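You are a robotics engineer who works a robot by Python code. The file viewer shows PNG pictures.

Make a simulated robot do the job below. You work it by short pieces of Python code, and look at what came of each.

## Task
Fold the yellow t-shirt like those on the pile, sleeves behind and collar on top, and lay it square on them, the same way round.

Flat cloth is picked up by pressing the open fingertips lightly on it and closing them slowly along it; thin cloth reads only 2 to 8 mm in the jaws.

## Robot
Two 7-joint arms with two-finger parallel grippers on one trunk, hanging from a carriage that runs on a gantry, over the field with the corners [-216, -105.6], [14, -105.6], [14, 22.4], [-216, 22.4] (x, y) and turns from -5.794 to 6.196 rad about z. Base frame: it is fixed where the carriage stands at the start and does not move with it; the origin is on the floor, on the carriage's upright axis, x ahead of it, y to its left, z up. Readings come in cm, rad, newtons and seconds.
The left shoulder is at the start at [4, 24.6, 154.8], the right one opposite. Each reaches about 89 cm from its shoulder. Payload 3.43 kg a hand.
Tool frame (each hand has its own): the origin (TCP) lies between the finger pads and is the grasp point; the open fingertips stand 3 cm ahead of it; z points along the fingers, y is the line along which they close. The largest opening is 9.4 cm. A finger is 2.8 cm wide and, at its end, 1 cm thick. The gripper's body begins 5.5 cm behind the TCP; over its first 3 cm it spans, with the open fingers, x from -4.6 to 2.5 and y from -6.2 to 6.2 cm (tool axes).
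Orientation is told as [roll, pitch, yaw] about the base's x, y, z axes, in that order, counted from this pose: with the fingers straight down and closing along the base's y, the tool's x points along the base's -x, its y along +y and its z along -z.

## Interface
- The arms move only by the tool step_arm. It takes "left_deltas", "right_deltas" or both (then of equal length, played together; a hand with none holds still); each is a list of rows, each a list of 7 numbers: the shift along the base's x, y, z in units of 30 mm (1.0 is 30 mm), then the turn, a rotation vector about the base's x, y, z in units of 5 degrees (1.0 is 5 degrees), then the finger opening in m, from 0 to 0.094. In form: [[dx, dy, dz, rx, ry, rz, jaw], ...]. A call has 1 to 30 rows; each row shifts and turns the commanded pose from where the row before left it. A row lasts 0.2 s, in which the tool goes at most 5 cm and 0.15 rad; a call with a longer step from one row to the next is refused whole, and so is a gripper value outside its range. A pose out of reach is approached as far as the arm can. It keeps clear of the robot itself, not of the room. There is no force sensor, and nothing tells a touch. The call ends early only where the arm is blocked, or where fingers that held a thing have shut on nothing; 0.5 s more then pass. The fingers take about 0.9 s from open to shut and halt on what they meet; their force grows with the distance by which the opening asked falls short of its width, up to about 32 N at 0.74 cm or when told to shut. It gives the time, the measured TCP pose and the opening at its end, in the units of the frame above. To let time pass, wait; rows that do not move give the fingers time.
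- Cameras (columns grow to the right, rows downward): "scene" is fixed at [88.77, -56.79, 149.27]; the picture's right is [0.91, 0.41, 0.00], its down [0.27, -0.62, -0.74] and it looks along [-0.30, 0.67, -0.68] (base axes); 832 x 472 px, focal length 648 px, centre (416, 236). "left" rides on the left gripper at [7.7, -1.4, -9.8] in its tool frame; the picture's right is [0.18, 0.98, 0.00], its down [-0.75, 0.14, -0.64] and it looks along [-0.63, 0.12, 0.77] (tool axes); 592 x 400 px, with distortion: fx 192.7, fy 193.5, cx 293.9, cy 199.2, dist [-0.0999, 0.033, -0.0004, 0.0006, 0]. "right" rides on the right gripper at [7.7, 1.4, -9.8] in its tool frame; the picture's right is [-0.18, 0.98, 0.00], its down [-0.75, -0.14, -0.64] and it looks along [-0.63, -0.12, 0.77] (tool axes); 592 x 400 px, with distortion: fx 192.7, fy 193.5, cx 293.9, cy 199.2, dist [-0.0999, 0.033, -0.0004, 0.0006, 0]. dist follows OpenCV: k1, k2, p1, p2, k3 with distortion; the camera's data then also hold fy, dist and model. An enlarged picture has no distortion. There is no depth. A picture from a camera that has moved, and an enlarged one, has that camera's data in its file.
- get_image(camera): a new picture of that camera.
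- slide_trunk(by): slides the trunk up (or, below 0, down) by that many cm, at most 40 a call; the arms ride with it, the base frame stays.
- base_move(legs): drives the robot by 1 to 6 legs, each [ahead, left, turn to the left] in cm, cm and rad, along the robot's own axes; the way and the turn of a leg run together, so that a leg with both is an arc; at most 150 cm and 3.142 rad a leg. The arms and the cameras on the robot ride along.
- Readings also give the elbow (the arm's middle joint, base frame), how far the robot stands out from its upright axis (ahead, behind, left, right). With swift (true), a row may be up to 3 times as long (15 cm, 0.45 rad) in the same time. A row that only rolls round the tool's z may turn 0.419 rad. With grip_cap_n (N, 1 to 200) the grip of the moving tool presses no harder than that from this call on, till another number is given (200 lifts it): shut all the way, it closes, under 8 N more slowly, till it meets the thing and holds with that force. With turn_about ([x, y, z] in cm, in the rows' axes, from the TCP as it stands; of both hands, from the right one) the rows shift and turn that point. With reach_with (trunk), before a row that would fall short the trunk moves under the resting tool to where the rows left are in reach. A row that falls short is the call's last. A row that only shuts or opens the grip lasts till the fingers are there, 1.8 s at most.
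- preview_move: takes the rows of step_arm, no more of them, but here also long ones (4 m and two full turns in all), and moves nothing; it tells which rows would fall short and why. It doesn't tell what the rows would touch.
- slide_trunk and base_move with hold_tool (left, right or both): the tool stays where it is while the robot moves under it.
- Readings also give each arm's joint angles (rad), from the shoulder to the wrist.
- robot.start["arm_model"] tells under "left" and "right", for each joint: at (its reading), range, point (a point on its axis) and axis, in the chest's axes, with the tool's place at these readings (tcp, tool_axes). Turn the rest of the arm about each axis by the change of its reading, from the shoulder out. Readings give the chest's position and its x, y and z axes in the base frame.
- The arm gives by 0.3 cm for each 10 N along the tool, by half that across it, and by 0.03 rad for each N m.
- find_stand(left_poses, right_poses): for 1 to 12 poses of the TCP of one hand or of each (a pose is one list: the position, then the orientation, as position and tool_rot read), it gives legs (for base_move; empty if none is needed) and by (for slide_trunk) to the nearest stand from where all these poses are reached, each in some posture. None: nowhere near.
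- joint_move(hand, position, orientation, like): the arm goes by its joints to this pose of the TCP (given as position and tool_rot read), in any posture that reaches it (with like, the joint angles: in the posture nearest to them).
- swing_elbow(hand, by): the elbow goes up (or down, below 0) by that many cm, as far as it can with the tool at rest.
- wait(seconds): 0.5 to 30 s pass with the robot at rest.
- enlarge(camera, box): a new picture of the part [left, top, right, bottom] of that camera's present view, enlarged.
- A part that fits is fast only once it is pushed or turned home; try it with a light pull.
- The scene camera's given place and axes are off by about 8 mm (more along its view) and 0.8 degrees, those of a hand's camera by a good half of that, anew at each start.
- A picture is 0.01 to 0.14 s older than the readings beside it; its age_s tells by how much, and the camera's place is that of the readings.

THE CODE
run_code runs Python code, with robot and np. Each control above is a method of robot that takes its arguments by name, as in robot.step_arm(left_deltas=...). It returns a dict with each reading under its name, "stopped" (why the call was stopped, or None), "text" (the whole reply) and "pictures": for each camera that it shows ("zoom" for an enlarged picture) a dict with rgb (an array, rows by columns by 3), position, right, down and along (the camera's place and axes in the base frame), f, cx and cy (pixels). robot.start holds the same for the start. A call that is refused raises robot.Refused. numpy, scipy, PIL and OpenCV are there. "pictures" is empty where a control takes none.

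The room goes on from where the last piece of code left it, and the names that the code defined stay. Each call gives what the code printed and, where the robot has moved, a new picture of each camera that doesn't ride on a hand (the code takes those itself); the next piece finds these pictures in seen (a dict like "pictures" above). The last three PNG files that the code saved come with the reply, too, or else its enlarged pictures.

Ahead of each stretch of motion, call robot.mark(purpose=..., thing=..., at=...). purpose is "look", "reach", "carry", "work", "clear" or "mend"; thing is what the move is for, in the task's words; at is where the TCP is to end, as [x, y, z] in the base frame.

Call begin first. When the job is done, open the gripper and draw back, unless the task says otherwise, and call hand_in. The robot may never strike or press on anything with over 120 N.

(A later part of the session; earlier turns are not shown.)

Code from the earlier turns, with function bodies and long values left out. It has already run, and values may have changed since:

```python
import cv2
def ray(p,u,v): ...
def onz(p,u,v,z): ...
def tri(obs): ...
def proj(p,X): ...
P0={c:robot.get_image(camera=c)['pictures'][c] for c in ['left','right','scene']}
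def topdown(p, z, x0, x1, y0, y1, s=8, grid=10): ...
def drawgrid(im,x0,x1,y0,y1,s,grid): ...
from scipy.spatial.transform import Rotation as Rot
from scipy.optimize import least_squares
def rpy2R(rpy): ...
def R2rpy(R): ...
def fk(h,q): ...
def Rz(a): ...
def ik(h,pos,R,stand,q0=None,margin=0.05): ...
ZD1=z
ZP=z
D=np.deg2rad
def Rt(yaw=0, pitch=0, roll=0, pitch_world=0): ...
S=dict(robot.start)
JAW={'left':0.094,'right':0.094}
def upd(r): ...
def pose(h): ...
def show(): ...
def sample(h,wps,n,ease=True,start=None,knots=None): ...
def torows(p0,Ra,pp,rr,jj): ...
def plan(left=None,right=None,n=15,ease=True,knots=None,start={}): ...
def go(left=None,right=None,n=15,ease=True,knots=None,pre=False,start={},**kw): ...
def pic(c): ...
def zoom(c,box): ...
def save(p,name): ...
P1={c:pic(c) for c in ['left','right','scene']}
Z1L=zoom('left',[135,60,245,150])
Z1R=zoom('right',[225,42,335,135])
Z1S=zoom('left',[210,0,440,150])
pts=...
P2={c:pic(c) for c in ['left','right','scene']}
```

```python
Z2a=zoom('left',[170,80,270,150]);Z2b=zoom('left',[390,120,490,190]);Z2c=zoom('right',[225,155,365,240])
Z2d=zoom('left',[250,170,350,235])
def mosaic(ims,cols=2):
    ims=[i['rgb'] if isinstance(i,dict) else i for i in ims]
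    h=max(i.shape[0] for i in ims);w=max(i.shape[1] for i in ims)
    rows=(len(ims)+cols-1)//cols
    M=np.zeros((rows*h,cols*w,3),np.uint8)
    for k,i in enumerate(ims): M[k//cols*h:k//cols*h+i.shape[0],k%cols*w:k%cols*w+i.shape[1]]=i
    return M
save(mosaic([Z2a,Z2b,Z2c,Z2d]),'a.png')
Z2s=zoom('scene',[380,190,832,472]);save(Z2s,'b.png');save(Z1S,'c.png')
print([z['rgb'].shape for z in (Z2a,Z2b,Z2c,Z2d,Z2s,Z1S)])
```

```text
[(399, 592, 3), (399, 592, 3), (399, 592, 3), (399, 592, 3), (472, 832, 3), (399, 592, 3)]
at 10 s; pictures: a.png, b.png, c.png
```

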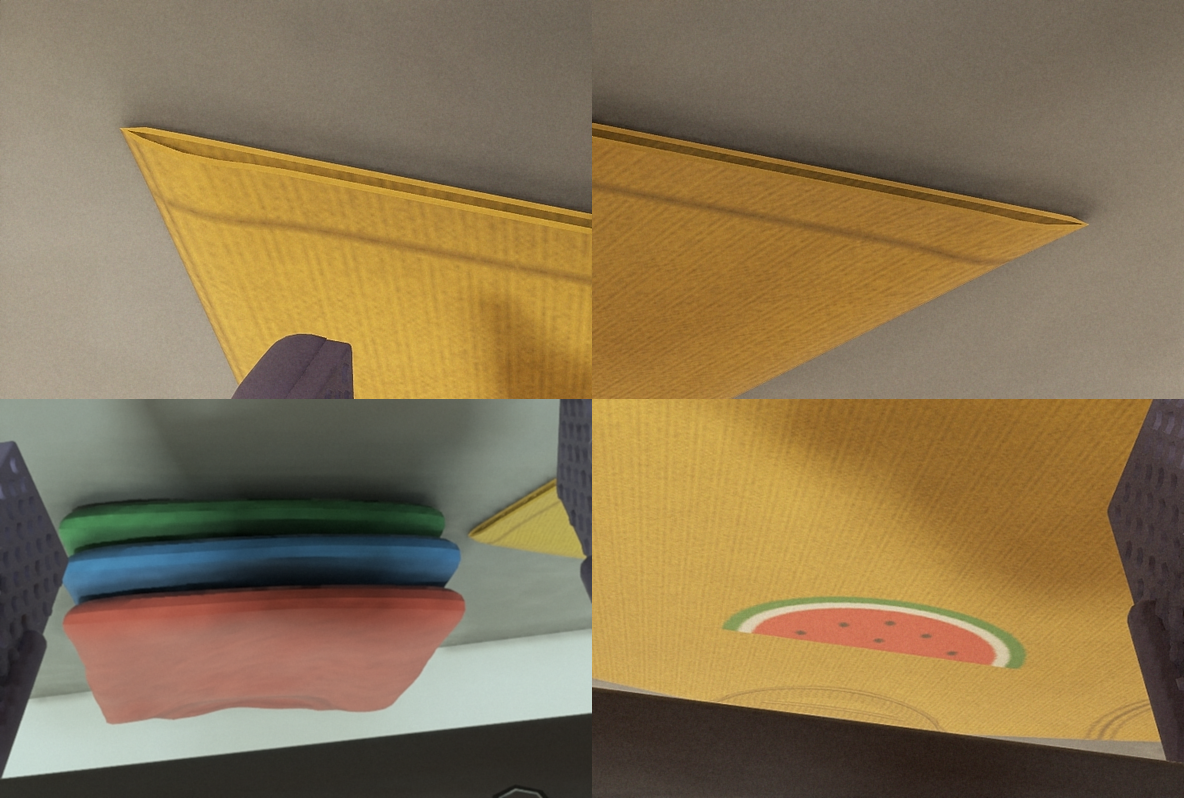

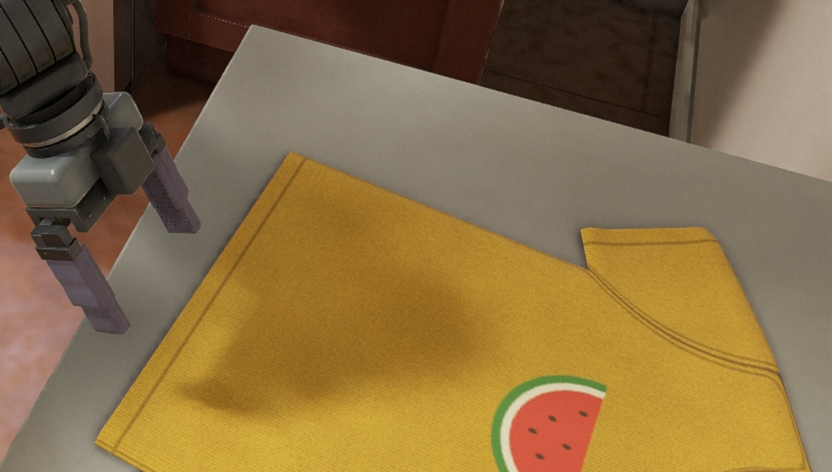

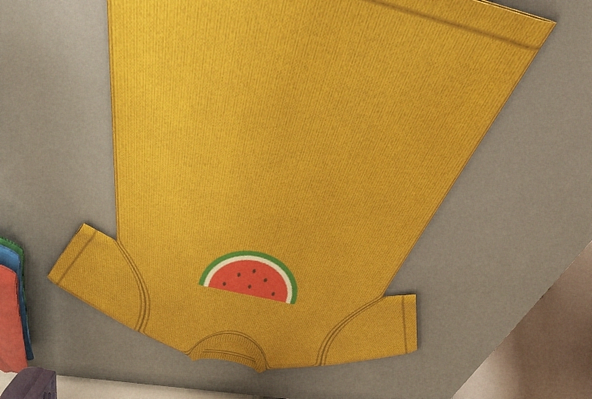

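```python
OBS={
'hemL':[('left',Z1S,557,22),('left',Z2b,1088-592,225),('scene',Z2s,290,152),('left',P0['left'],254,199),('right',P0['right'],452.5,198)],
'hemR':[('left',Z2a,121,128),('scene',Z2s,95,441),('left',P0['left'],127,172),('right',P0['right'],330,202)],
'melL':[('left',Z1S,296,304),('left',Z2d,1023-592,669-399),('scene',Z2s,607,386)],
'melR':[('left',Z1S,198,285),('left',Z2d,723-592,629-399)],
'seed1':[('left',Z1S,275,293),('left',Z2d,951.5-592,653-399),('scene',Z2s,583,413.5)],
'seed2':[('left',Z1S,265,280),('left',Z2d,926-592,636-399),('scene',Z2s,552,419)],
'seed3':[('left',Z1S,254,271),('left',Z2d,890-592,623-399),('scene',Z2s,532.5,431)],
'seed4':[('left',Z1S,249.5,286.5),('left',Z2d,879-592,640.5-399),('scene',Z2s,567,447)],
'seed5':[('left',Z1S,239,275),('left',Z2d,844-592,624.5-399),('scene',Z2s,539.5,456.5)],
'slvL1':[('left',Z1S,416,294),('scene',Z2s,581,229),('right',P1['right'],513,20)],
'armpitL':[('left',Z1S,383,296),('scene',Z2s,588,268)],
'slvR':[('left',Z1S,47,277),('left',Z1L,455,200),('right',Z1R,444,147),('left',ZP,525,188),('right',Z2c,469,536-399)],
'tabNL':[('scene',Z2s,252,25),('left',ZD1,163,272),('right',P0['right'],548,153)],
'colR':[('left',Z1L,268,331),('right',Z1R,229,369),('left',ZP,256,313)],
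'redFR':[('left',Z1L,208,304),('right',Z1R,180,353),('left',ZP,163,291),('right',Z2c,108,722-399)],
'tabFR':[('left',Z1L,42,319),('right',P1['right'],200,145)],
}
def camcorr(p,x):
    q=dict(p);A=np.array([p['right'],p['down'],p['along']],float).T
    q['position']=np.array(p['position'])+A@x[:3]
    A2=A@Rot.from_rotvec(x[3:]).as_matrix()
    q['right'],q['down'],q['along']=A2.T
    return q
CAMS=['left','right','scene']
def bundle(OBS,extra=None):
    names=list(OBS);X0=np.array([tri([o[1:] for o in OBS[n]])[0] for n in names])
    def f(v):
        C={c:v[6*i:6*i+6] for i,c in enumerate(CAMS)};X=v[18:].reshape(-1,3);r=[]
        for n,x in zip(names,X):
            for c,p,u,w in OBS[n]:
                uv,z=proj(camcorr(p,C[c]),x);sig=np.hypot(1.0,p['f']*0.0015)
                r+=list((uv[0]-[u,w])/sig)
        for c in CAMS:
            s=(0.5,D(0.5)) if c=='scene' else (0.28,D(0.28))
            r+=list(C[c][:3]/s[0])+list(C[c][3:]/s[1])
        if extra: r+=list(extra(dict(zip(names,X)),C))
        return np.array(r)
    s=least_squares(f,np.r_[np.zeros(18),X0.ravel()],loss='soft_l1')
    return {c:s.x[6*i:6*i+6] for i,c in enumerate(CAMS)},dict(zip(names,s.x[18:].reshape(-1,3))),s
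def flat(X,C):
    m=np.mean([X[k][2] for k in ('melL','melR','seed1','seed2','seed3','seed4','seed5')])
    return [(X[k][2]-m)/0.05 for k in ('melL','melR','seed1','seed2','seed3','seed4','seed5')]+[(X[k][2]-m+0.2)/0.1 for k in ('hemL','hemR','slvL1','slvR','armpitL')]+[(X['tabNL'][2]-X['tabFR'][2])/0.05,(X['tabNL'][2]-m+0.6)/0.3]
CC,XX,s=bundle(OBS,flat)
for c in CC: print(c,CC[c][:3].round(2),np.rad2deg(CC[c][3:]).round(2))
for k in XX: print(k,XX[k].round(2))
print(np.abs(s.fun).max(),np.sqrt(np.mean(s.fun**2)))
```

```text
left [ 0.08  0.2  -0.84] [-0.13  0.26 -0.09]
right [-0.45 -0.02  0.25] [-0.84  0.03 -0.68]
scene [ 0.1  -0.22  0.8 ] [ 0.25 -0.18 -0.17]
hemL [73.64 11.83 77.92]
hemR [ 69.73 -21.12  77.93]
melL [102.29  -1.6   78.08]
melR [100.84 -14.49  78.09]
seed1 [100.94  -4.82  78.09]
seed2 [99.   -6.16 78.09]
seed3 [97.87 -7.7  78.09]
seed4 [100.28  -7.97  78.08]
seed5 [98.65 -9.49 78.09]
slvL1 [98.67 12.98 77.95]
armpitL [99.67  9.04 77.9 ]
slvR [102.28 -34.29  77.98]
tabNL [63.75 27.74 77.3 ]
colR [114.82 -54.01  82.67]
redFR [111.04 -57.03  83.43]
tabFR [124.1  -83.98  77.3 ]
4.190390297195649 0.8136074265832023
at 10 s; pictures: none, as the robot has not moved
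```

```python
def cp(c,p): return camcorr(p,CC[c])
robot.mark(purpose='reach',thing='yellow t-shirt hem',at=[72.65,-13.75,80.4])
go(left=[((72.2,-13.4,84.5),Rt(-7,3),0.048),((72.65,-13.75,81.8),Rt(-7,0),0.045)],n=9);show()
p=pic('left');save(p,'a.png')
Z3=zoom('left',[170,60,400,220]);save(Z3,'b.png')
Z3s=zoom('scene',[340,300,580,472]);save(Z3s,'c.png')
```

```text
left [71.99, -13.25, 84.7] [ 0.  -4.9 -7.2] gap 4.72 q [0.663, -0.314, -0.419, 1.107, -0.026, -1.749, 0.419] elbow [39.5, 5.0, 97.5]
right [74.96, -39.97, 89.98] [  0.1 -29.8   0. ] gap 9.4 q [0.401, -0.03, 0.218, 1.719, -0.014, -1.597, -0.206] elbow [33.7, -32.2, 90.8]
t 11.5 base [13.33, -7.88, -0.001] chest [13.69, -7.95, 120.78]
at 11 s; pictures: scene, a.png, b.png, c.png
```

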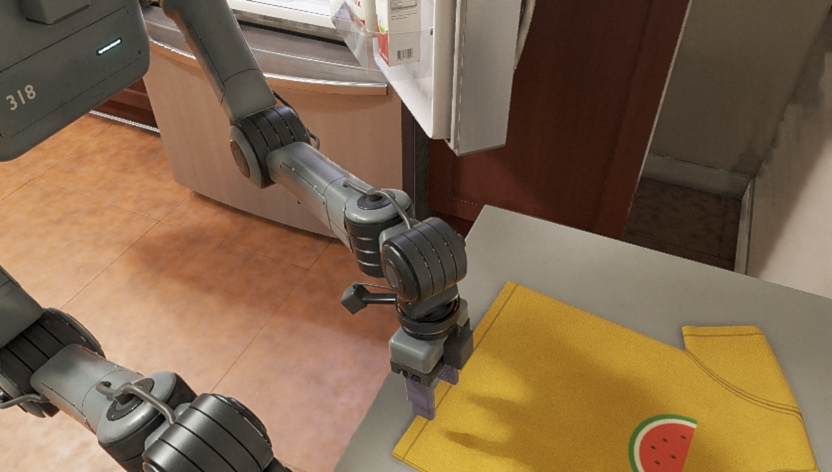

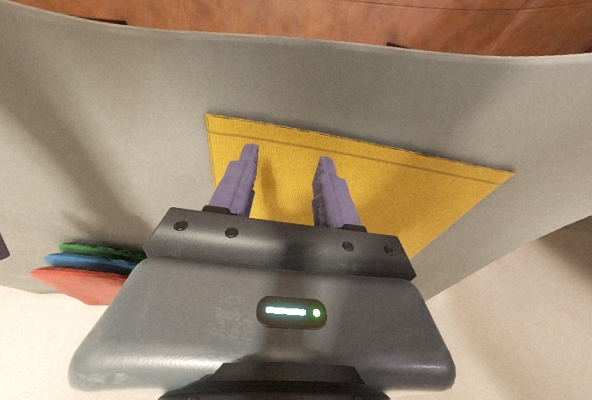

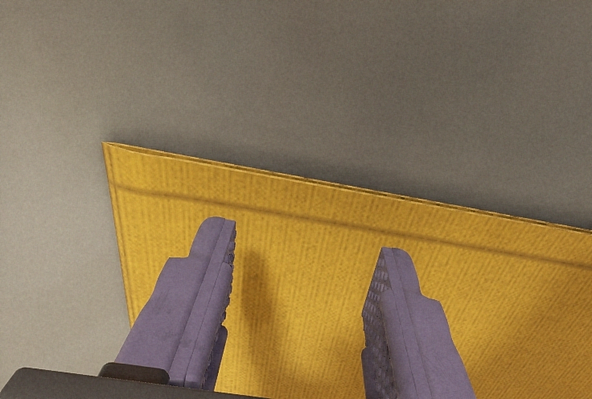

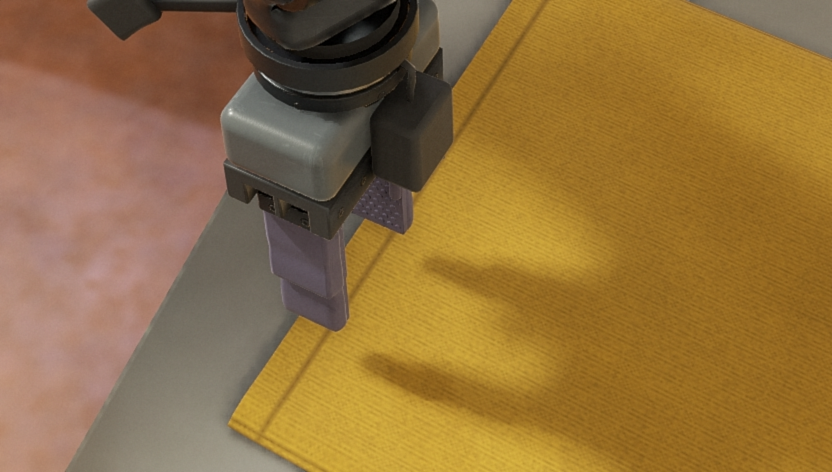

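```python
print(S['text'][:900])
go(left=[((72.65,-13.75,81.8),Rt(-7,0),0.045)],n=4,pre=True)
```

```text
time: 11.5
left_position: [71.99, -13.25, 84.7]
left_tool_rot: [0.0, -0.085, -0.126]
left_finger_gap: 4.72
left_joint angles: [0.663, -0.314, -0.419, 1.107, -0.026, -1.749, 0.419]
left_elbow: [39.5, 5.0, 97.5]
left hand out of reach, approached as far as the arm can: row 7 (row 7: the arm would meet the robot's body; short by 0.9 cm and 0.052 rad)
right_position: [74.96, -39.97, 89.98]
right_tool_rot: [0.002, -0.52, 0.0]
right_finger_gap: 9.4
right_joint angles: [0.401, -0.03, 0.218, 1.719, -0.014, -1.597, -0.206]
right_elbow: [33.7, -32.2, 90.8]
left joints allow a turn about the tool's z of: [0.0, -1.222]
trunk travel left (down, up): [-44.1, 34.0]
robot x, y, heading: [13.33, -7.88, -0.001]
stands out: [64.0, 9.0, 32.0, 38.0]
chest position: [13.69, -7.95, 120.78]
chest axes: [[1.0, -0.0001, 0.0001], [0.0001, 1.0, -0.0001], [-0.0001, 0.0001, 1.0]]
left_deltas max step 1.01 0.028
left hand would fall short: row 1, 2, 3, 4 (row 1: the arm would meet the robot's body; short by 0.4 cm and 0.017 rad; another posture of the arm reaches the last pose; with reach_with the robot looks for a place from which the rows are in reach)
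at 11 s; pictures: scene
```

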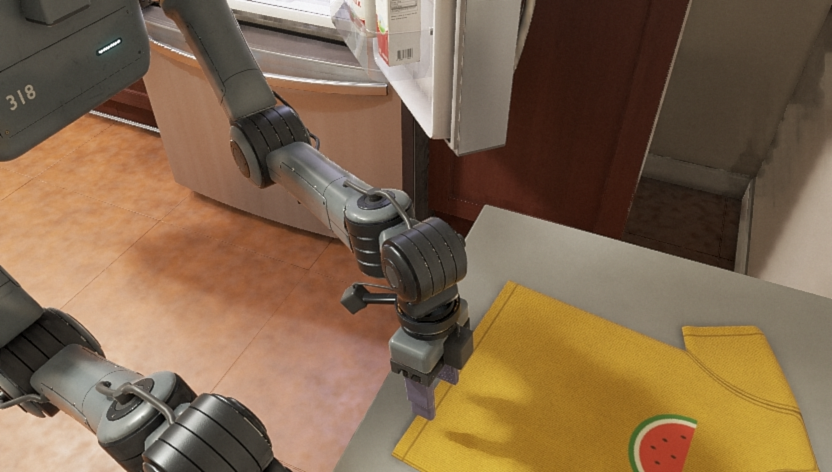

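```python
def upd(r):
    for k,v in r.items():
        if k!='pictures': S[k]=v
    if r.get('stopped'): print('STOPPED:',r['stopped'])
    for l in r['text'].split('\n'):
        if any(w in l for w in ('reach','short','block','nothing','bump')): print('  !',l)
    return r
_go=go
def go(left=None,right=None,n=15,ease=True,knots=None,pre=False,start={},force=False,**kw):
    if pre: return _go(left,right,n,ease,knots,True,start)
    a=plan(left,right,n,ease,knots,start)
    t=robot.preview_move(**a)['text']
    if 'every row is in reach' not in t and not force: raise RuntimeError(t)
    return _go(left,right,n,ease,knots,False,start,**kw)
robot.mark(purpose='reach',thing='yellow t-shirt hem',at=[72.65,-13.75,80.4])
upd(robot.swing_elbow(hand='left',by=6));show()
go(left=[((72.65,-13.75,80.0),Rt(-7,0),0.045)],n=5,pre=True)
go(left=[((72.65,-13.75,80.0),Rt(-7,0),0.045),((66,-12,85),Rt(-7,5),0.0),((52,-5,90),Rt(-12,25),0.0)],n=25,pre=True)
```

```text
! left hand out of reach, approached as far as the arm can: row 1
left [71.96, -13.29, 84.62] [ 0.  -5.1 -7.2] gap 4.72 q [0.675, -0.326, -0.326, 1.08, -0.38, -1.747, 0.702] elbow [39.9, 4.9, 97.8]
right [74.94, -39.96, 89.97] [  0.2 -29.8   0. ] gap 9.4 q [0.403, -0.03, 0.218, 1.719, -0.014, -1.599, -0.206] elbow [33.8, -32.2, 90.8]
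t 12.6 base [13.33, -7.88, -0.001] chest [13.67, -7.96, 120.74]
left_deltas max step 1.25 0.024
every row is in reach
left_deltas max step 1.77 0.029
left hand would fall short: row 10, 11, 12, 13, 14, 15, 16, 17, 18, 19, 20, 21, 22, 23, 24 (row 10: the arm would meet the robot's body; short by 1.8 cm and 0.017 rad; another posture of the arm reaches the last pose; with reach_with the robot looks for a place from which the rows are in reach)
at 13 s; pictures: scene
```

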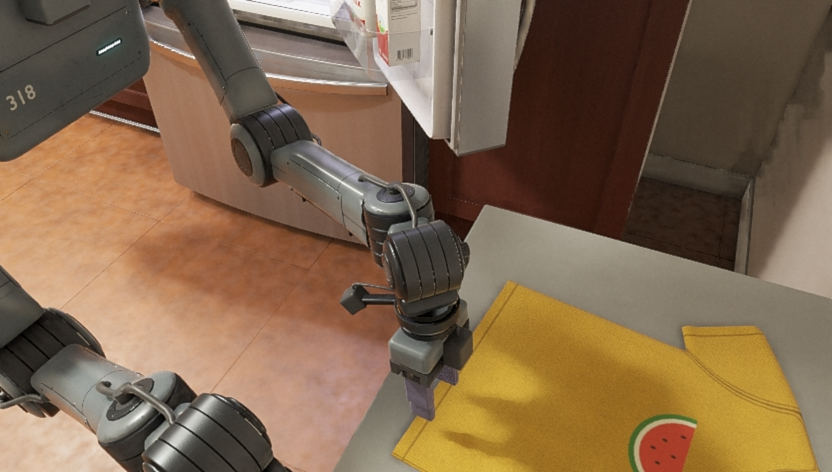

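```python
for w in [[((69,-10,84),Rt(-7,5),0.0),((52,-2,90),Rt(-12,25),0.0)],
          [((69,-9,84),Rt(-7,8),0.0),((52,0,90),Rt(-15,25),0.0)],
          [((70,-10,84),Rt(-9,12),0.0),((52,-2,90),Rt(-20,30),0.0)],
          [((70,-11,84),Rt(-7,12),0.0),((52,-4,90),Rt(-20,30),0.0)],
          [((70,-8,84),Rt(-7,3),0.0),((52,3,90),Rt(-20,25),0.0)]]:
    go(left=[((72.65,-13.75,80.0),Rt(-7,0),0.045)]+w,n=28,pre=True)
```

```text
left_deltas max step 1.64 0.024
every row is in reach
left_deltas max step 1.7 0.025
every row is in reach
left_deltas max step 1.66 0.044
every row is in reach
left_deltas max step 1.59 0.046
every row is in reach
left_deltas max step 1.81 0.028
left hand would fall short: row 16, 17, 18, 19, 20, 21, 22, 23, 24, 25, 26, 27 (row 16: the arm would meet the robot's body; short by 0.5 cm and 0.017 rad; another posture of the arm reaches the last pose; with reach_with the robot looks for a place from which the rows are in reach)
at 13 s; pictures: scene
```

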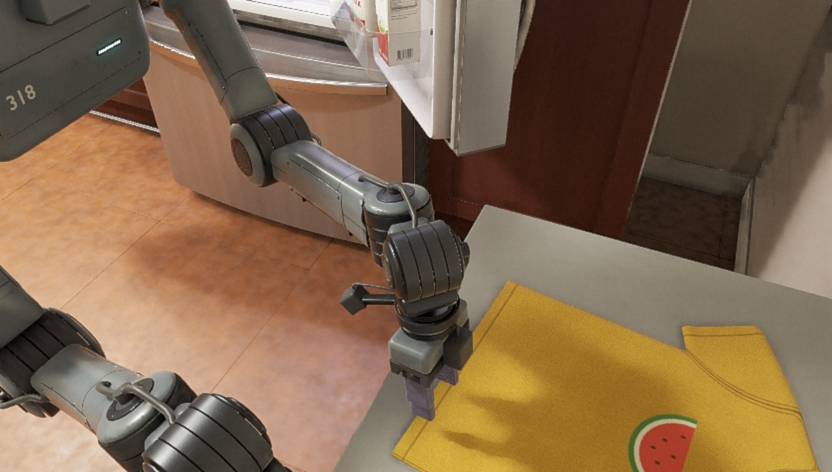

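```python
robot.mark(purpose='reach',thing='yellow t-shirt hem',at=[72.65,-13.75,80.3])
go(left=[((72.65,-13.75,81.0),Rt(-7,0),0.045)],n=5);show()
Z4=zoom('left',[170,60,400,220]);save(Z4,'b.png')
Z4s=zoom('scene',[360,370,480,472]);save(Z4s,'c.png')
```

```text
left [72.72, -13.72, 81.27] [ 0.  -0.2 -7.1] gap 4.42 q [0.759, -0.346, -0.3, 0.846, -0.34, -1.667, 0.668] elbow [41.6, 4.3, 99.9]
right [74.98, -39.96, 89.98] [  0.2 -29.8   0. ] gap 9.4 q [0.401, -0.03, 0.218, 1.719, -0.014, -1.597, -0.206] elbow [33.8, -32.2, 90.8]
t 13.8 base [13.33, -7.88, -0.001] chest [13.71, -7.94, 120.76]
at 14 s; pictures: scene, b.png, c.png
```

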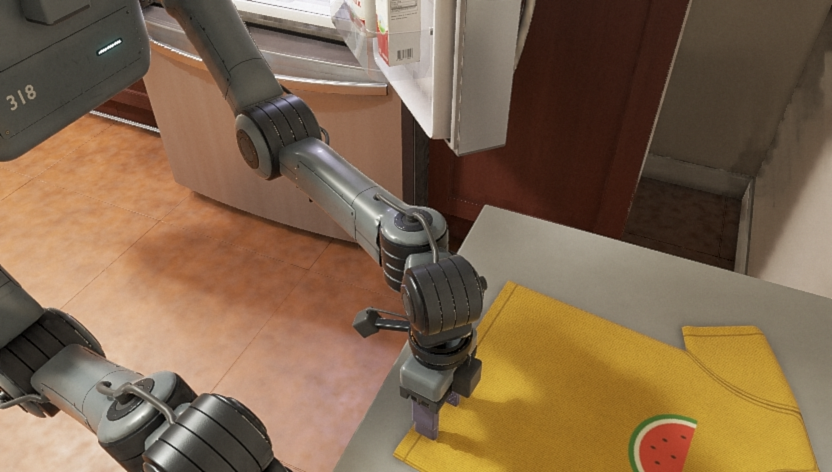

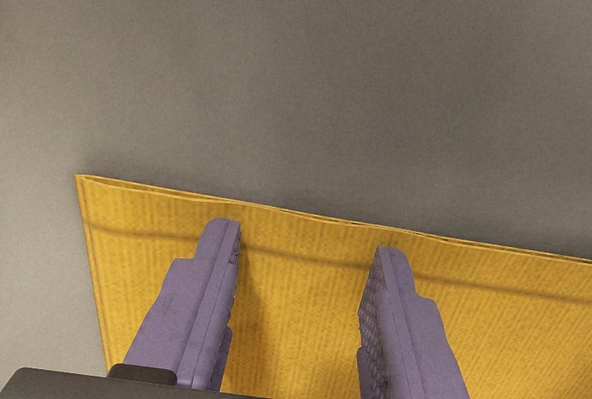

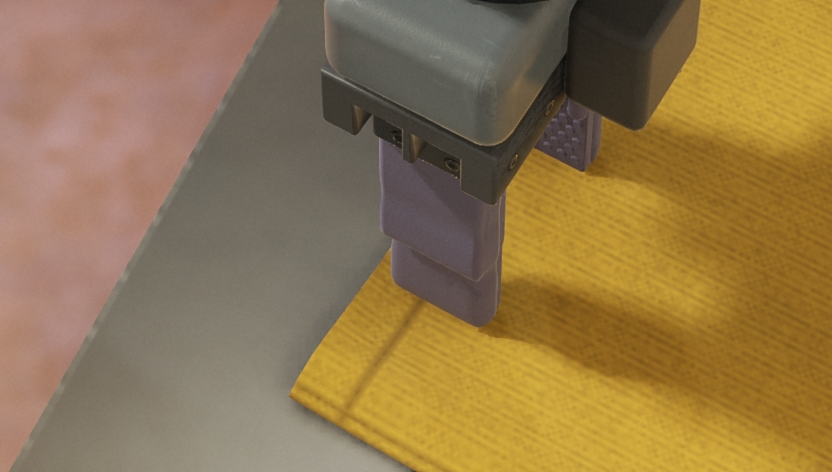

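```python
def jaws(left=None,right=None,n=10,hold=1,**kw):
    a={}
    for h,j in (('left',left),('right',right)):
        if j is not None:
            a[h+'_deltas']=[[0,0,0,0,0,0,float(x)] for x in list(np.linspace(JAW[h],j,n+1)[1:])+[j]*hold];JAW[h]=j
    return upd(robot.step_arm(**a,**kw))
robot.mark(purpose='reach',thing='yellow t-shirt hem',at=[72.65,-13.75,81.2])
jaws(left=0.0,n=10);show()
Z5=zoom('left',[170,60,400,220]);save(Z5,'b.png')
Z5s=zoom('scene',[360,370,480,472]);save(Z5s,'c.png')
```

```text
left [72.74, -13.77, 81.28] [ 0.1 -0.2 -6.7] gap 0.47 q [0.761, -0.347, -0.304, 0.843, -0.335, -1.669, 0.672] elbow [41.6, 4.3, 100.0]
right [74.99, -39.96, 89.99] [  0.2 -29.8   0. ] gap 9.4 q [0.403, -0.03, 0.218, 1.719, -0.014, -1.599, -0.206] elbow [33.8, -32.2, 90.8]
t 23.0 base [13.33, -7.88, -0.001] chest [13.72, -7.95, 120.74]
at 23 s; pictures: scene, b.png, c.png
```

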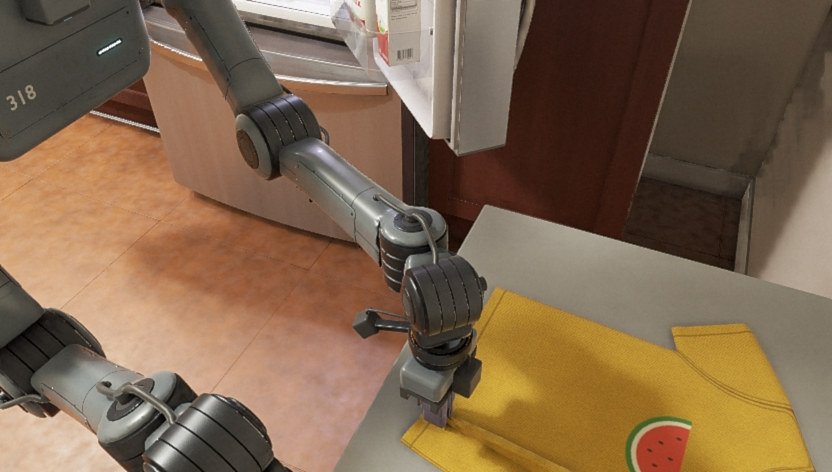

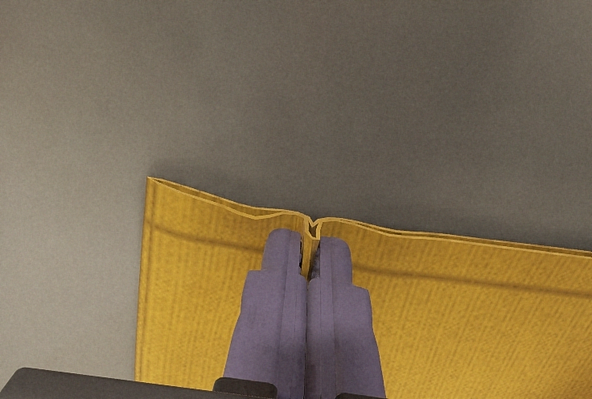

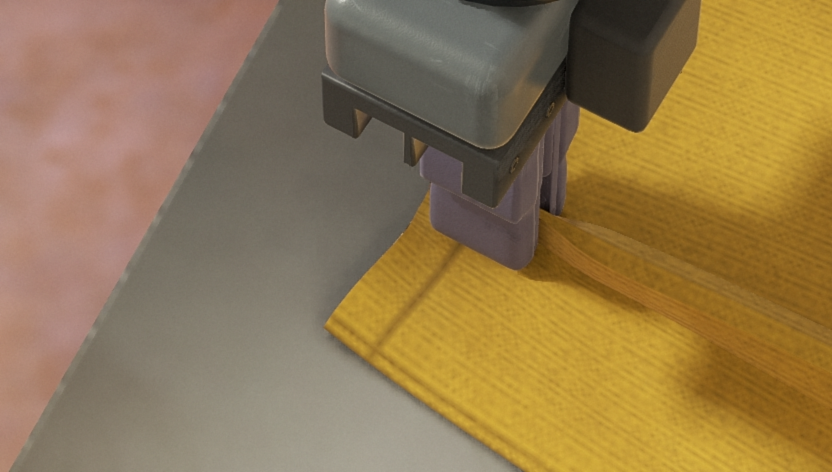

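```python
robot.mark(purpose='work',thing='yellow t-shirt',at=[51,-3,89])
go(left=[((69.5,-10.5,84),Rt(-7,5),0.0),((51,-3,89),Rt(-14,27),0.0)],right=[((77,-35,91),Rt(-5,26),0.07),((81,-25,92),Rt(-10,18),0.06)],n=16);show()
P3={c:pic(c) for c in CAMS}
save(P3['left'],'a.png');save(P3['right'],'b.png')
save(topdown(cp('scene',P3['scene']),78.5,55,115,-35,30,s=12,grid=5),'c.png')
```

```text
Traceback (most recent call last):
  File "code19", line 3, in <module>
    go(left=[((69.5,-10.5,84),Rt(-7,5),0.0),((51,-3,89),Rt(-14,27),0.0)],right=[((77,-35,91),Rt(-5,26),0.07),((81,-25,92),Rt(-10,18),0.06)],n=16);show()
    ~~^^^^^^^^^^^^^^^^^^^^^^^^^^^^^^^^^^^^^^^^^^^^^^^^^^^^^^^^^^^^^^^^^^^^^^^^^^^^^^^^^^^^^^^^^^^^^^^^^^^^^^^^^^^^^^^^^^^^^^^^^^^^^^^^^^^^^^^^^^^
  File "code15", line 14, in go
    if 'every row is in reach' not in t and not force: raise RuntimeError(t)
                                                       ^^^^^^^^^^^^^^^^^^^^^
RuntimeError: left hand would fall short: row 4, 5, 6, 7, 8, 9, 10, 11, 12, 13, 14 (row 4: the arm would meet the robot's body; short by 1.9 cm and 0.035 rad; another posture of the arm reaches the last pose; with reach_with the robot looks for a place from which the rows are in reach)
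at 23 s; pictures: scene
```

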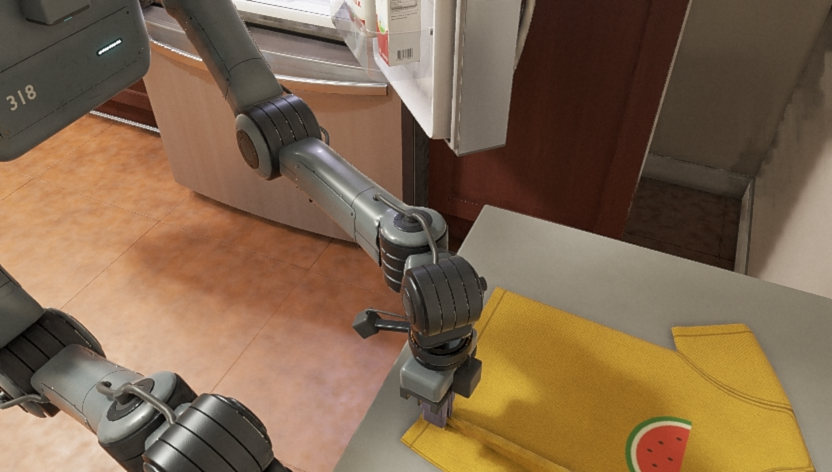

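```python
cands=[[((70,-10.5,84),Rt(-9,12),0.0),((51,-3,89),Rt(-18,32),0.0)],
[((70,-10,84),Rt(-9,15),0.0),((51,-2,89),Rt(-20,35),0.0)],
[((70,-9,84),Rt(-9,10),0.0),((51,-1,89),Rt(-20,32),0.0)]]
for w in cands:
    go(left=w,right=[((77,-35,91),Rt(-5,26),0.07),((81,-25,92),Rt(-10,18),0.06)],n=18,pre=True)
```

```text
left_deltas max step 1.98 0.07
right_deltas max step 1.09 0.022
every row is in reach
left_deltas max step 2.18 0.074
right_deltas max step 1.09 0.022
every row is in reach
left_deltas max step 2.1 0.052
right_deltas max step 1.09 0.022
every row is in reach
at 23 s; pictures: scene
```

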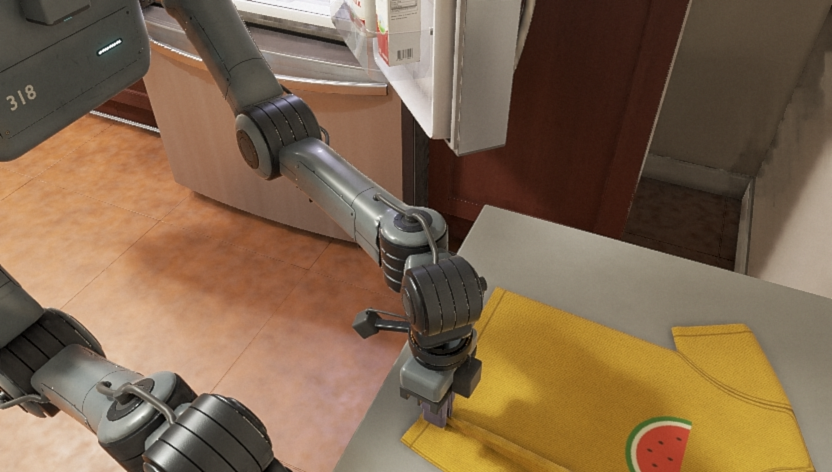

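```python
robot.mark(purpose='work',thing='yellow t-shirt',at=[52,-3,89])
go(left=[((70,-10.3,84),Rt(-9,13),0.0),((52,-3,89),Rt(-18,31),0.0)],right=[((77,-35,91),Rt(-5,26),0.07),((81,-25,92),Rt(-10,18),0.06)],n=18);show()
P3={c:pic(c) for c in CAMS}
save(P3['left'],'a.png');save(P3['right'],'b.png')
save(topdown(cp('scene',P3['scene']),78.5,55,115,-35,30,s=12,grid=5),'c.png')
```

```text
left [51.96, -2.92, 88.75] [ -0.2 -30.6 -18.1] gap 0.46 q [-0.098, 0.009, -0.417, 2.306, -0.613, -1.702, 0.679] elbow [17.2, 15.7, 86.7]
right [80.94, -25.03, 91.99] [ -0.1 -18.3 -10.2] gap 6.1 q [0.712, -0.016, -0.25, 1.323, 0.169, -1.73, 0.237] elbow [42.1, -31.3, 97.1]
t 27.6 base [13.33, -7.88, -0.001] chest [13.69, -7.95, 120.71]
at 28 s; pictures: scene, a.png, b.png, c.png
```

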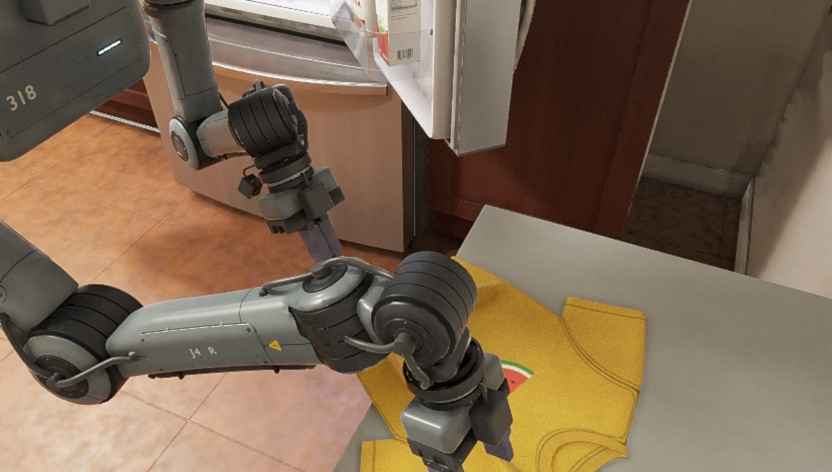

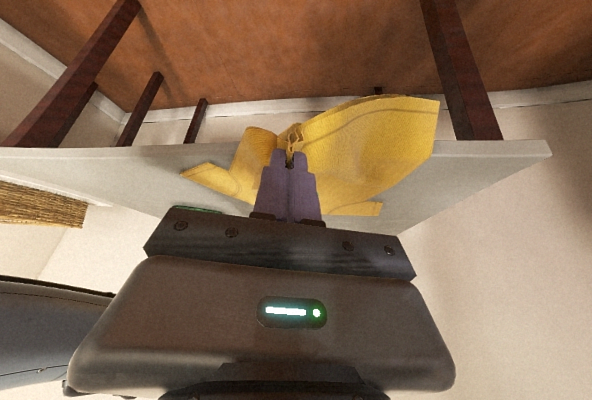

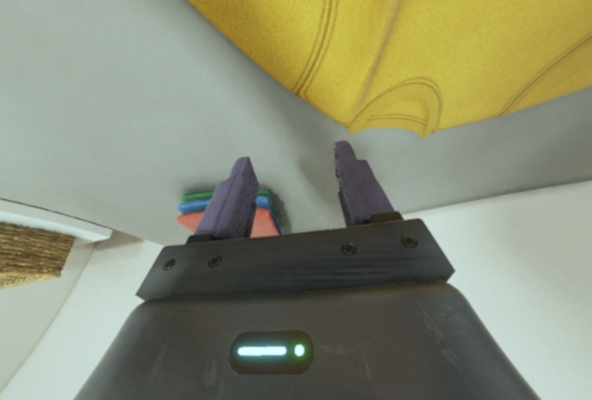

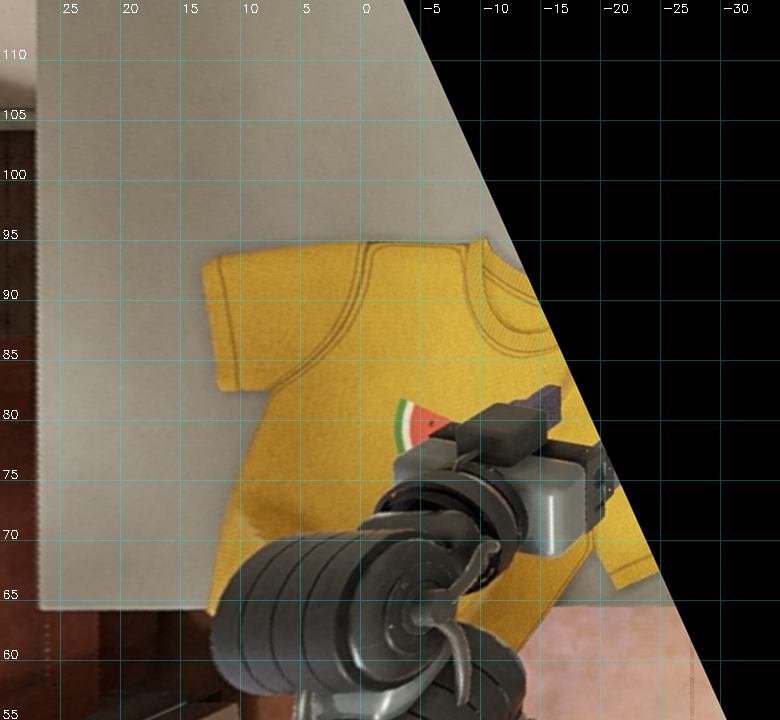

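```python
Z6=zoom('right',[200,0,480,160]);save(Z6,'a.png')
save(topdown(cp('right',Z6),78.6,70,100,-35,0,s=24,grid=2),'b.png')
save(topdown(Z6,78.6,70,100,-35,0,s=24,grid=2),'c.png')
```

```text
at 28 s; pictures: a.png, b.png, c.png
```

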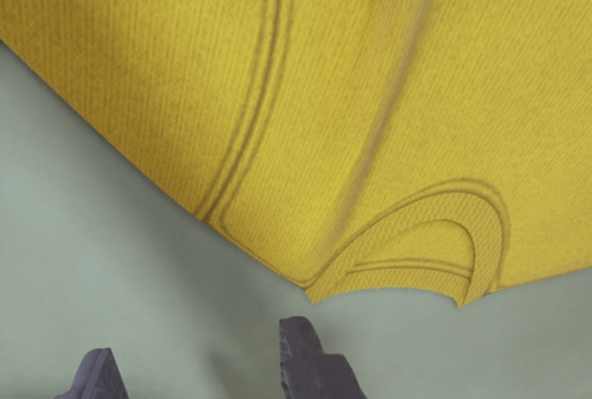

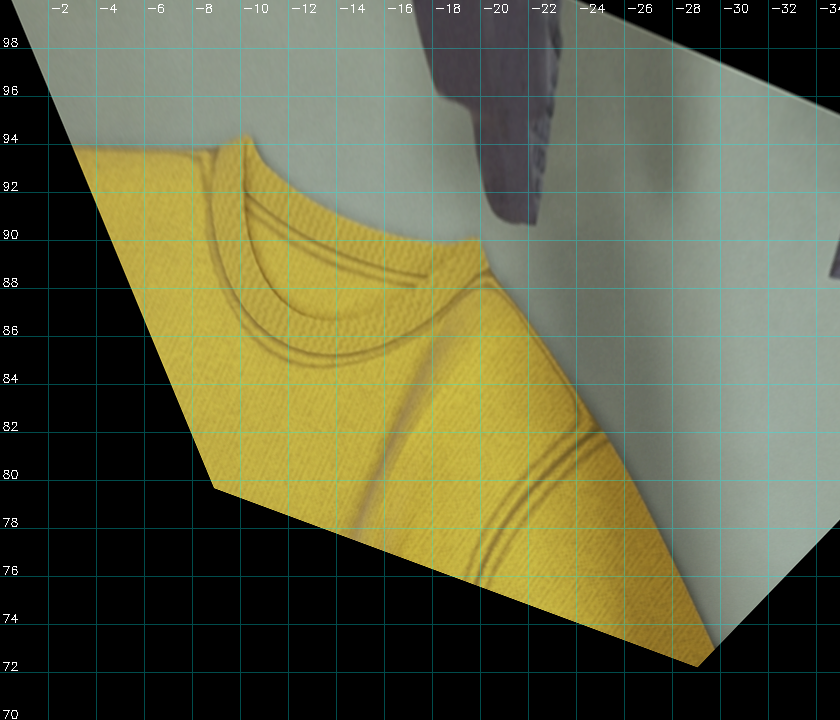

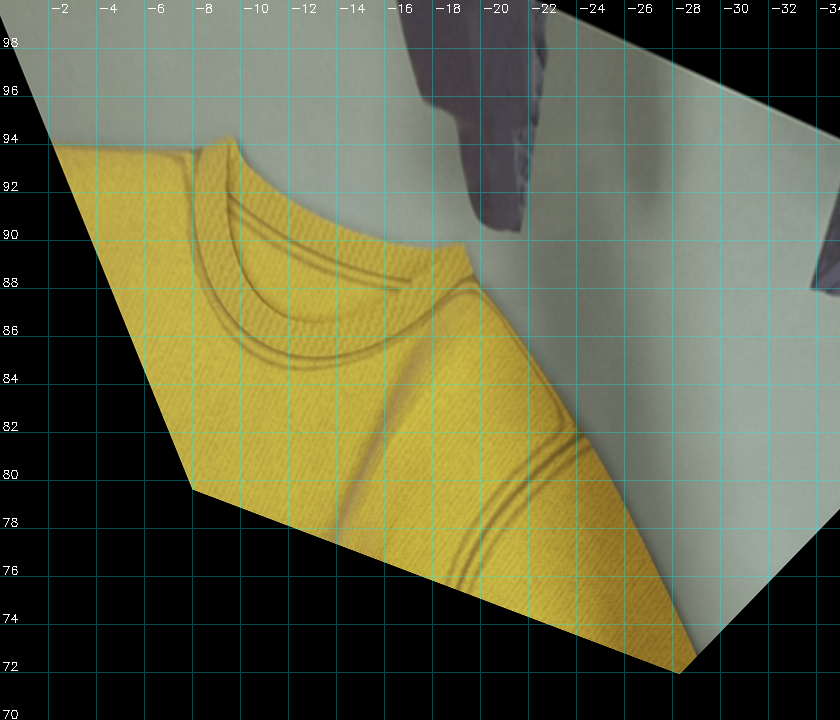

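```python
OBS['hemR']+=[('left',Z3,103,142),('left',Z4,75,175),('scene',Z3s,228,424)]
OBS['colL2']=[('right',Z6,461,309),('scene',P3['scene'],628,455)]
OBS['slvL2']=[('left',P3['left'],379,215),('scene',P3['scene'],644,310)]
def flat2(X,C): return flat(X,C)+[(X['hemR'][2]-78.3)/0.2,(X['colL2'][2]-X['hemR'][2]-0.1)/0.3]
CC,XX,s=bundle(OBS,flat2)
for c in CC: print(c,CC[c][:3].round(2),np.rad2deg(CC[c][3:]).round(2))
for k in XX: print(k,XX[k].round(2))
print(np.abs(s.fun).max(),np.sqrt(np.mean(s.fun**2)))
for uv in [(305,291),(193,215),(315,304),(461,309)]:
    print(uv,onz(cp('right',Z6),*uv,78.6).round(1),onz(cp('right',Z6),*uv,79.4).round(1))
for pit in (5,10,15):
    go(right=[((83.9,-21,84),Rt(-30,pit),0.045),((83.9,-21,81),Rt(-30,pit),0.045)],n=12,pre=True)
```

```text
left [ 0.06  0.33 -0.78] [-0.15  0.22 -0.07]
right [-0.45  0.06  0.25] [-0.92  0.   -0.65]
scene [ 0.16 -0.28  0.8 ] [ 0.22 -0.12 -0.11]
hemL [73.77 11.82 78.03]
hemR [ 69.85 -21.15  78.03]
melL [102.41  -1.64  78.2 ]
melR [100.96 -14.54  78.2 ]
seed1 [101.07  -4.86  78.2 ]
seed2 [99.12 -6.2  78.2 ]
seed3 [97.99 -7.74 78.2 ]
seed4 [100.39  -8.01  78.2 ]
seed5 [98.76 -9.53 78.2 ]
slvL1 [98.81 12.93 78.06]
armpitL [99.81  9.   78.01]
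slvR [102.39 -34.33  78.09]
tabNL [63.91 27.71 77.38]
colR [114.94 -54.08  82.77]
redFR [111.15 -57.11  83.53]
tabFR [124.24 -84.13  77.38]
colL2 [95.44 -9.86 78.05]
slvL2 [93.31 13.83 78.13]
4.292802915159165 0.8351949824099628
(305, 291) [ 89.  -20.4  78.6] [ 88.3 -20.4  79.4]
(193, 215) [ 81.8 -25.4  78.6] [ 81.4 -25.3  79.4]
(315, 304) [ 90.4 -19.8  78.6] [ 89.6 -19.9  79.4]
(461, 309) [ 94.8 -10.2  78.6] [ 93.8 -10.7  79.4]
right_deltas max step 1.46 0.059
every row is in reach
right_deltas max step 1.51 0.055
every row is in reach
right_deltas max step 1.51 0.051
every row is in reach
at 28 s; pictures: scene
```

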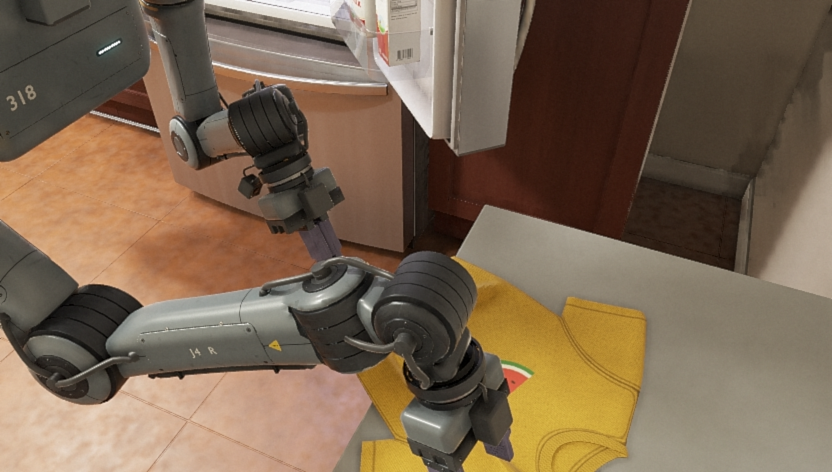

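```python
go(right=[((84.1,-21,84),Rt(-30,2),0.045),((84.1,-21,80.8),Rt(-30,2),0.045)],n=12,pre=True)
robot.mark(purpose='reach',thing='yellow t-shirt shoulder',at=[84.1,-21,81.2])
go(right=[((84.1,-21,83.6),Rt(-30,3),0.046)],n=8);show()
Z7=zoom('right',[190,40,420,200]);save(Z7,'a.png')
im=topdown(cp('right',Z7),78.9,74,98,-33,-7,s=30,grid=2)
p,R=pose('right')
for sx in(-1.4,1.4):
  for sy in (-3.3,-2.3,0,2.3,3.3):
    q=p+R@[sx,sy,3];cv2.circle(im,(int((-7-q[1])*30),int((98-q[0])*30)),3,(255,0,0),-1)
save(im,'b.png')
```

```text
right_deltas max step 1.46 0.064
every row is in reach
left [51.95, -2.94, 88.74] [ -0.2 -30.6 -18.1] gap 0.46 q [-0.098, 0.009, -0.417, 2.306, -0.613, -1.702, 0.681] elbow [17.2, 15.7, 86.7]
right [84.14, -20.96, 83.6] [  0.   -2.9 -29.6] gap 4.5 q [1.035, -0.176, -0.127, 0.506, 0.246, -1.511, 0.487] elbow [47.9, -26.2, 106.4]
t 29.9 base [13.33, -7.88, -0.001] chest [13.69, -7.94, 120.71]
at 30 s; pictures: scene, a.png, b.png
```

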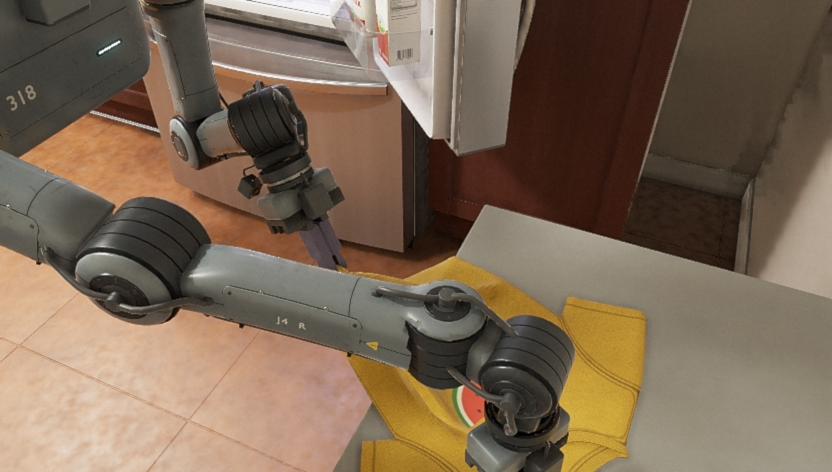

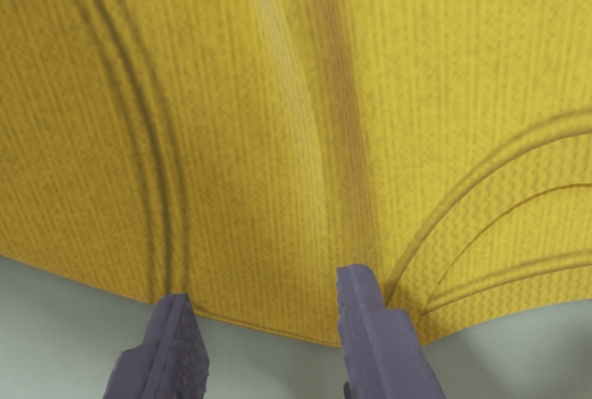

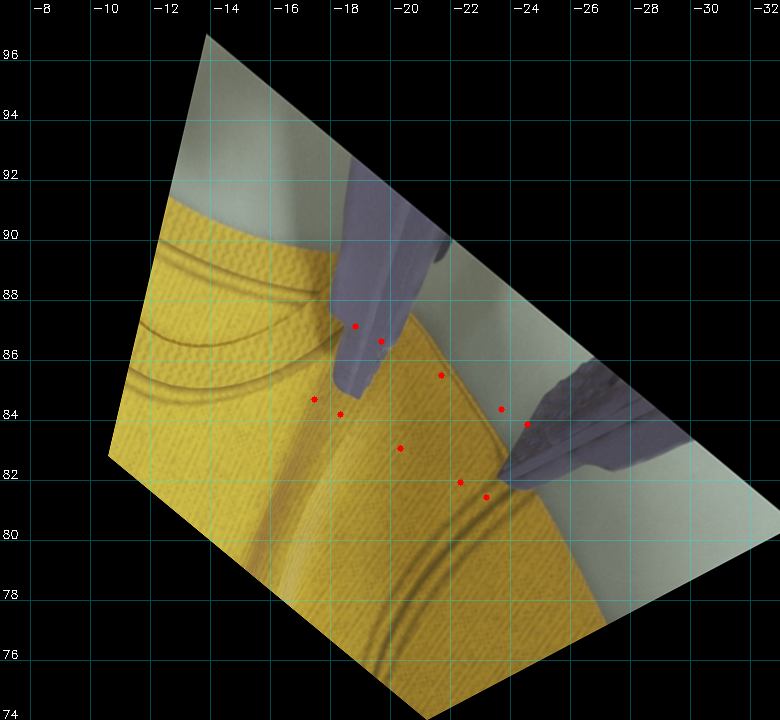

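```python
robot.mark(purpose='reach',thing='yellow t-shirt shoulder',at=[83.4,-20.15,81.2])
go(right=[((83.4,-20.15,82.6),Rt(-30,1),0.045),((83.4,-20.15,81.05),Rt(-30,1),0.045)],n=5);show()
Z8=zoom('right',[190,40,420,200]);save(Z8,'a.png')
```

```text
left [51.99, -2.96, 88.76] [ -0.2 -30.7 -18.1] gap 0.46 q [-0.098, 0.009, -0.417, 2.306, -0.613, -1.702, 0.681] elbow [17.2, 15.7, 86.7]
right [83.47, -20.2, 81.27] [  0.1  -1.2 -30.1] gap 4.5 q [1.054, -0.19, -0.093, 0.405, 0.222, -1.45, 0.515] elbow [48.1, -25.9, 107.01]
t 31.2 base [13.33, -7.88, -0.001] chest [13.72, -7.96, 120.72]
at 31 s; pictures: scene, a.png
```

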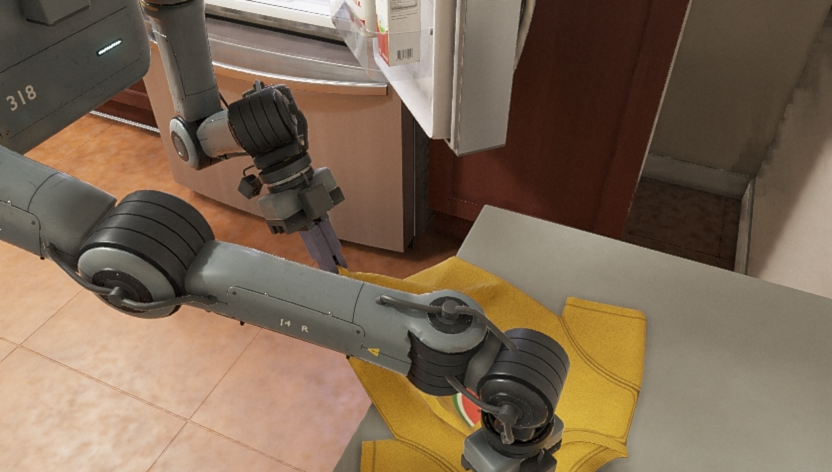

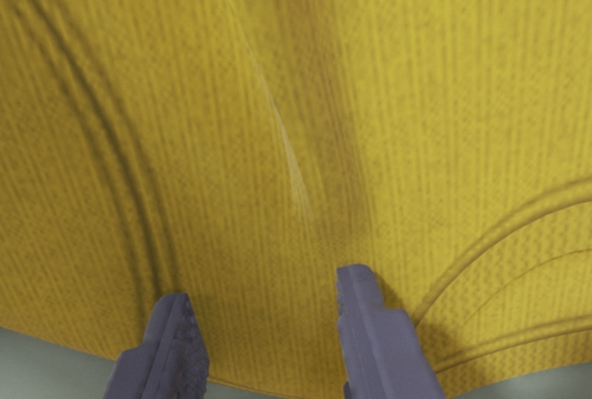

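```python
def framed(p,z,org,yaw,s0,s1,t0,t1,sc=30,grid=1):
    a=np.array([np.cos(D(yaw)),np.sin(D(yaw))]);b=np.array([-a[1],a[0]])
    ss=np.arange(s1,s0,-1/sc);tt=np.arange(t1,t0,-1/sc);Sg,Tg=np.meshgrid(ss,tt,indexing='ij')
    xy=np.array(org)[:2]+Sg[...,None]*a+Tg[...,None]*b
    pts=np.concatenate([xy,np.full(Sg.shape+(1,),z)],-1).reshape(-1,3)
    uv,zz=proj(p,pts);uv[zz<=0]=-10
    if p.get('dist') is not None:
        Dd=pts-np.array(p['position']); r=np.hypot(Dd@np.array(p['right']),Dd@np.array(p['down']))/np.maximum(zz,1e-6);uv[r>2.3]=-10
    m=uv.reshape(Sg.shape+(2,)).astype(np.float32)
    im=cv2.remap(np.ascontiguousarray(p['rgb']),m[...,0],m[...,1],cv2.INTER_CUBIC)
    if grid: drawgrid(im,s0,s1,t0,t1,sc,grid)
    return im
a=framed(cp('right',Z8),78.3,pose('right')[0],-30,-10,6,-8,10,grid=2)
hc=(XX['hemL']+XX['hemR'])/2
b=framed(cp('left',Z1S),78.2,hc,-7.0,30,46,-17,1,grid=2)
save(mosaic([a,b]),'a.png')
save(framed(cp('left',Z1S),78.2,hc,-7.0,-2,48,-28,28,sc=16,grid=2),'b.png')
```

```text
at 31 s; pictures: a.png, b.png
```

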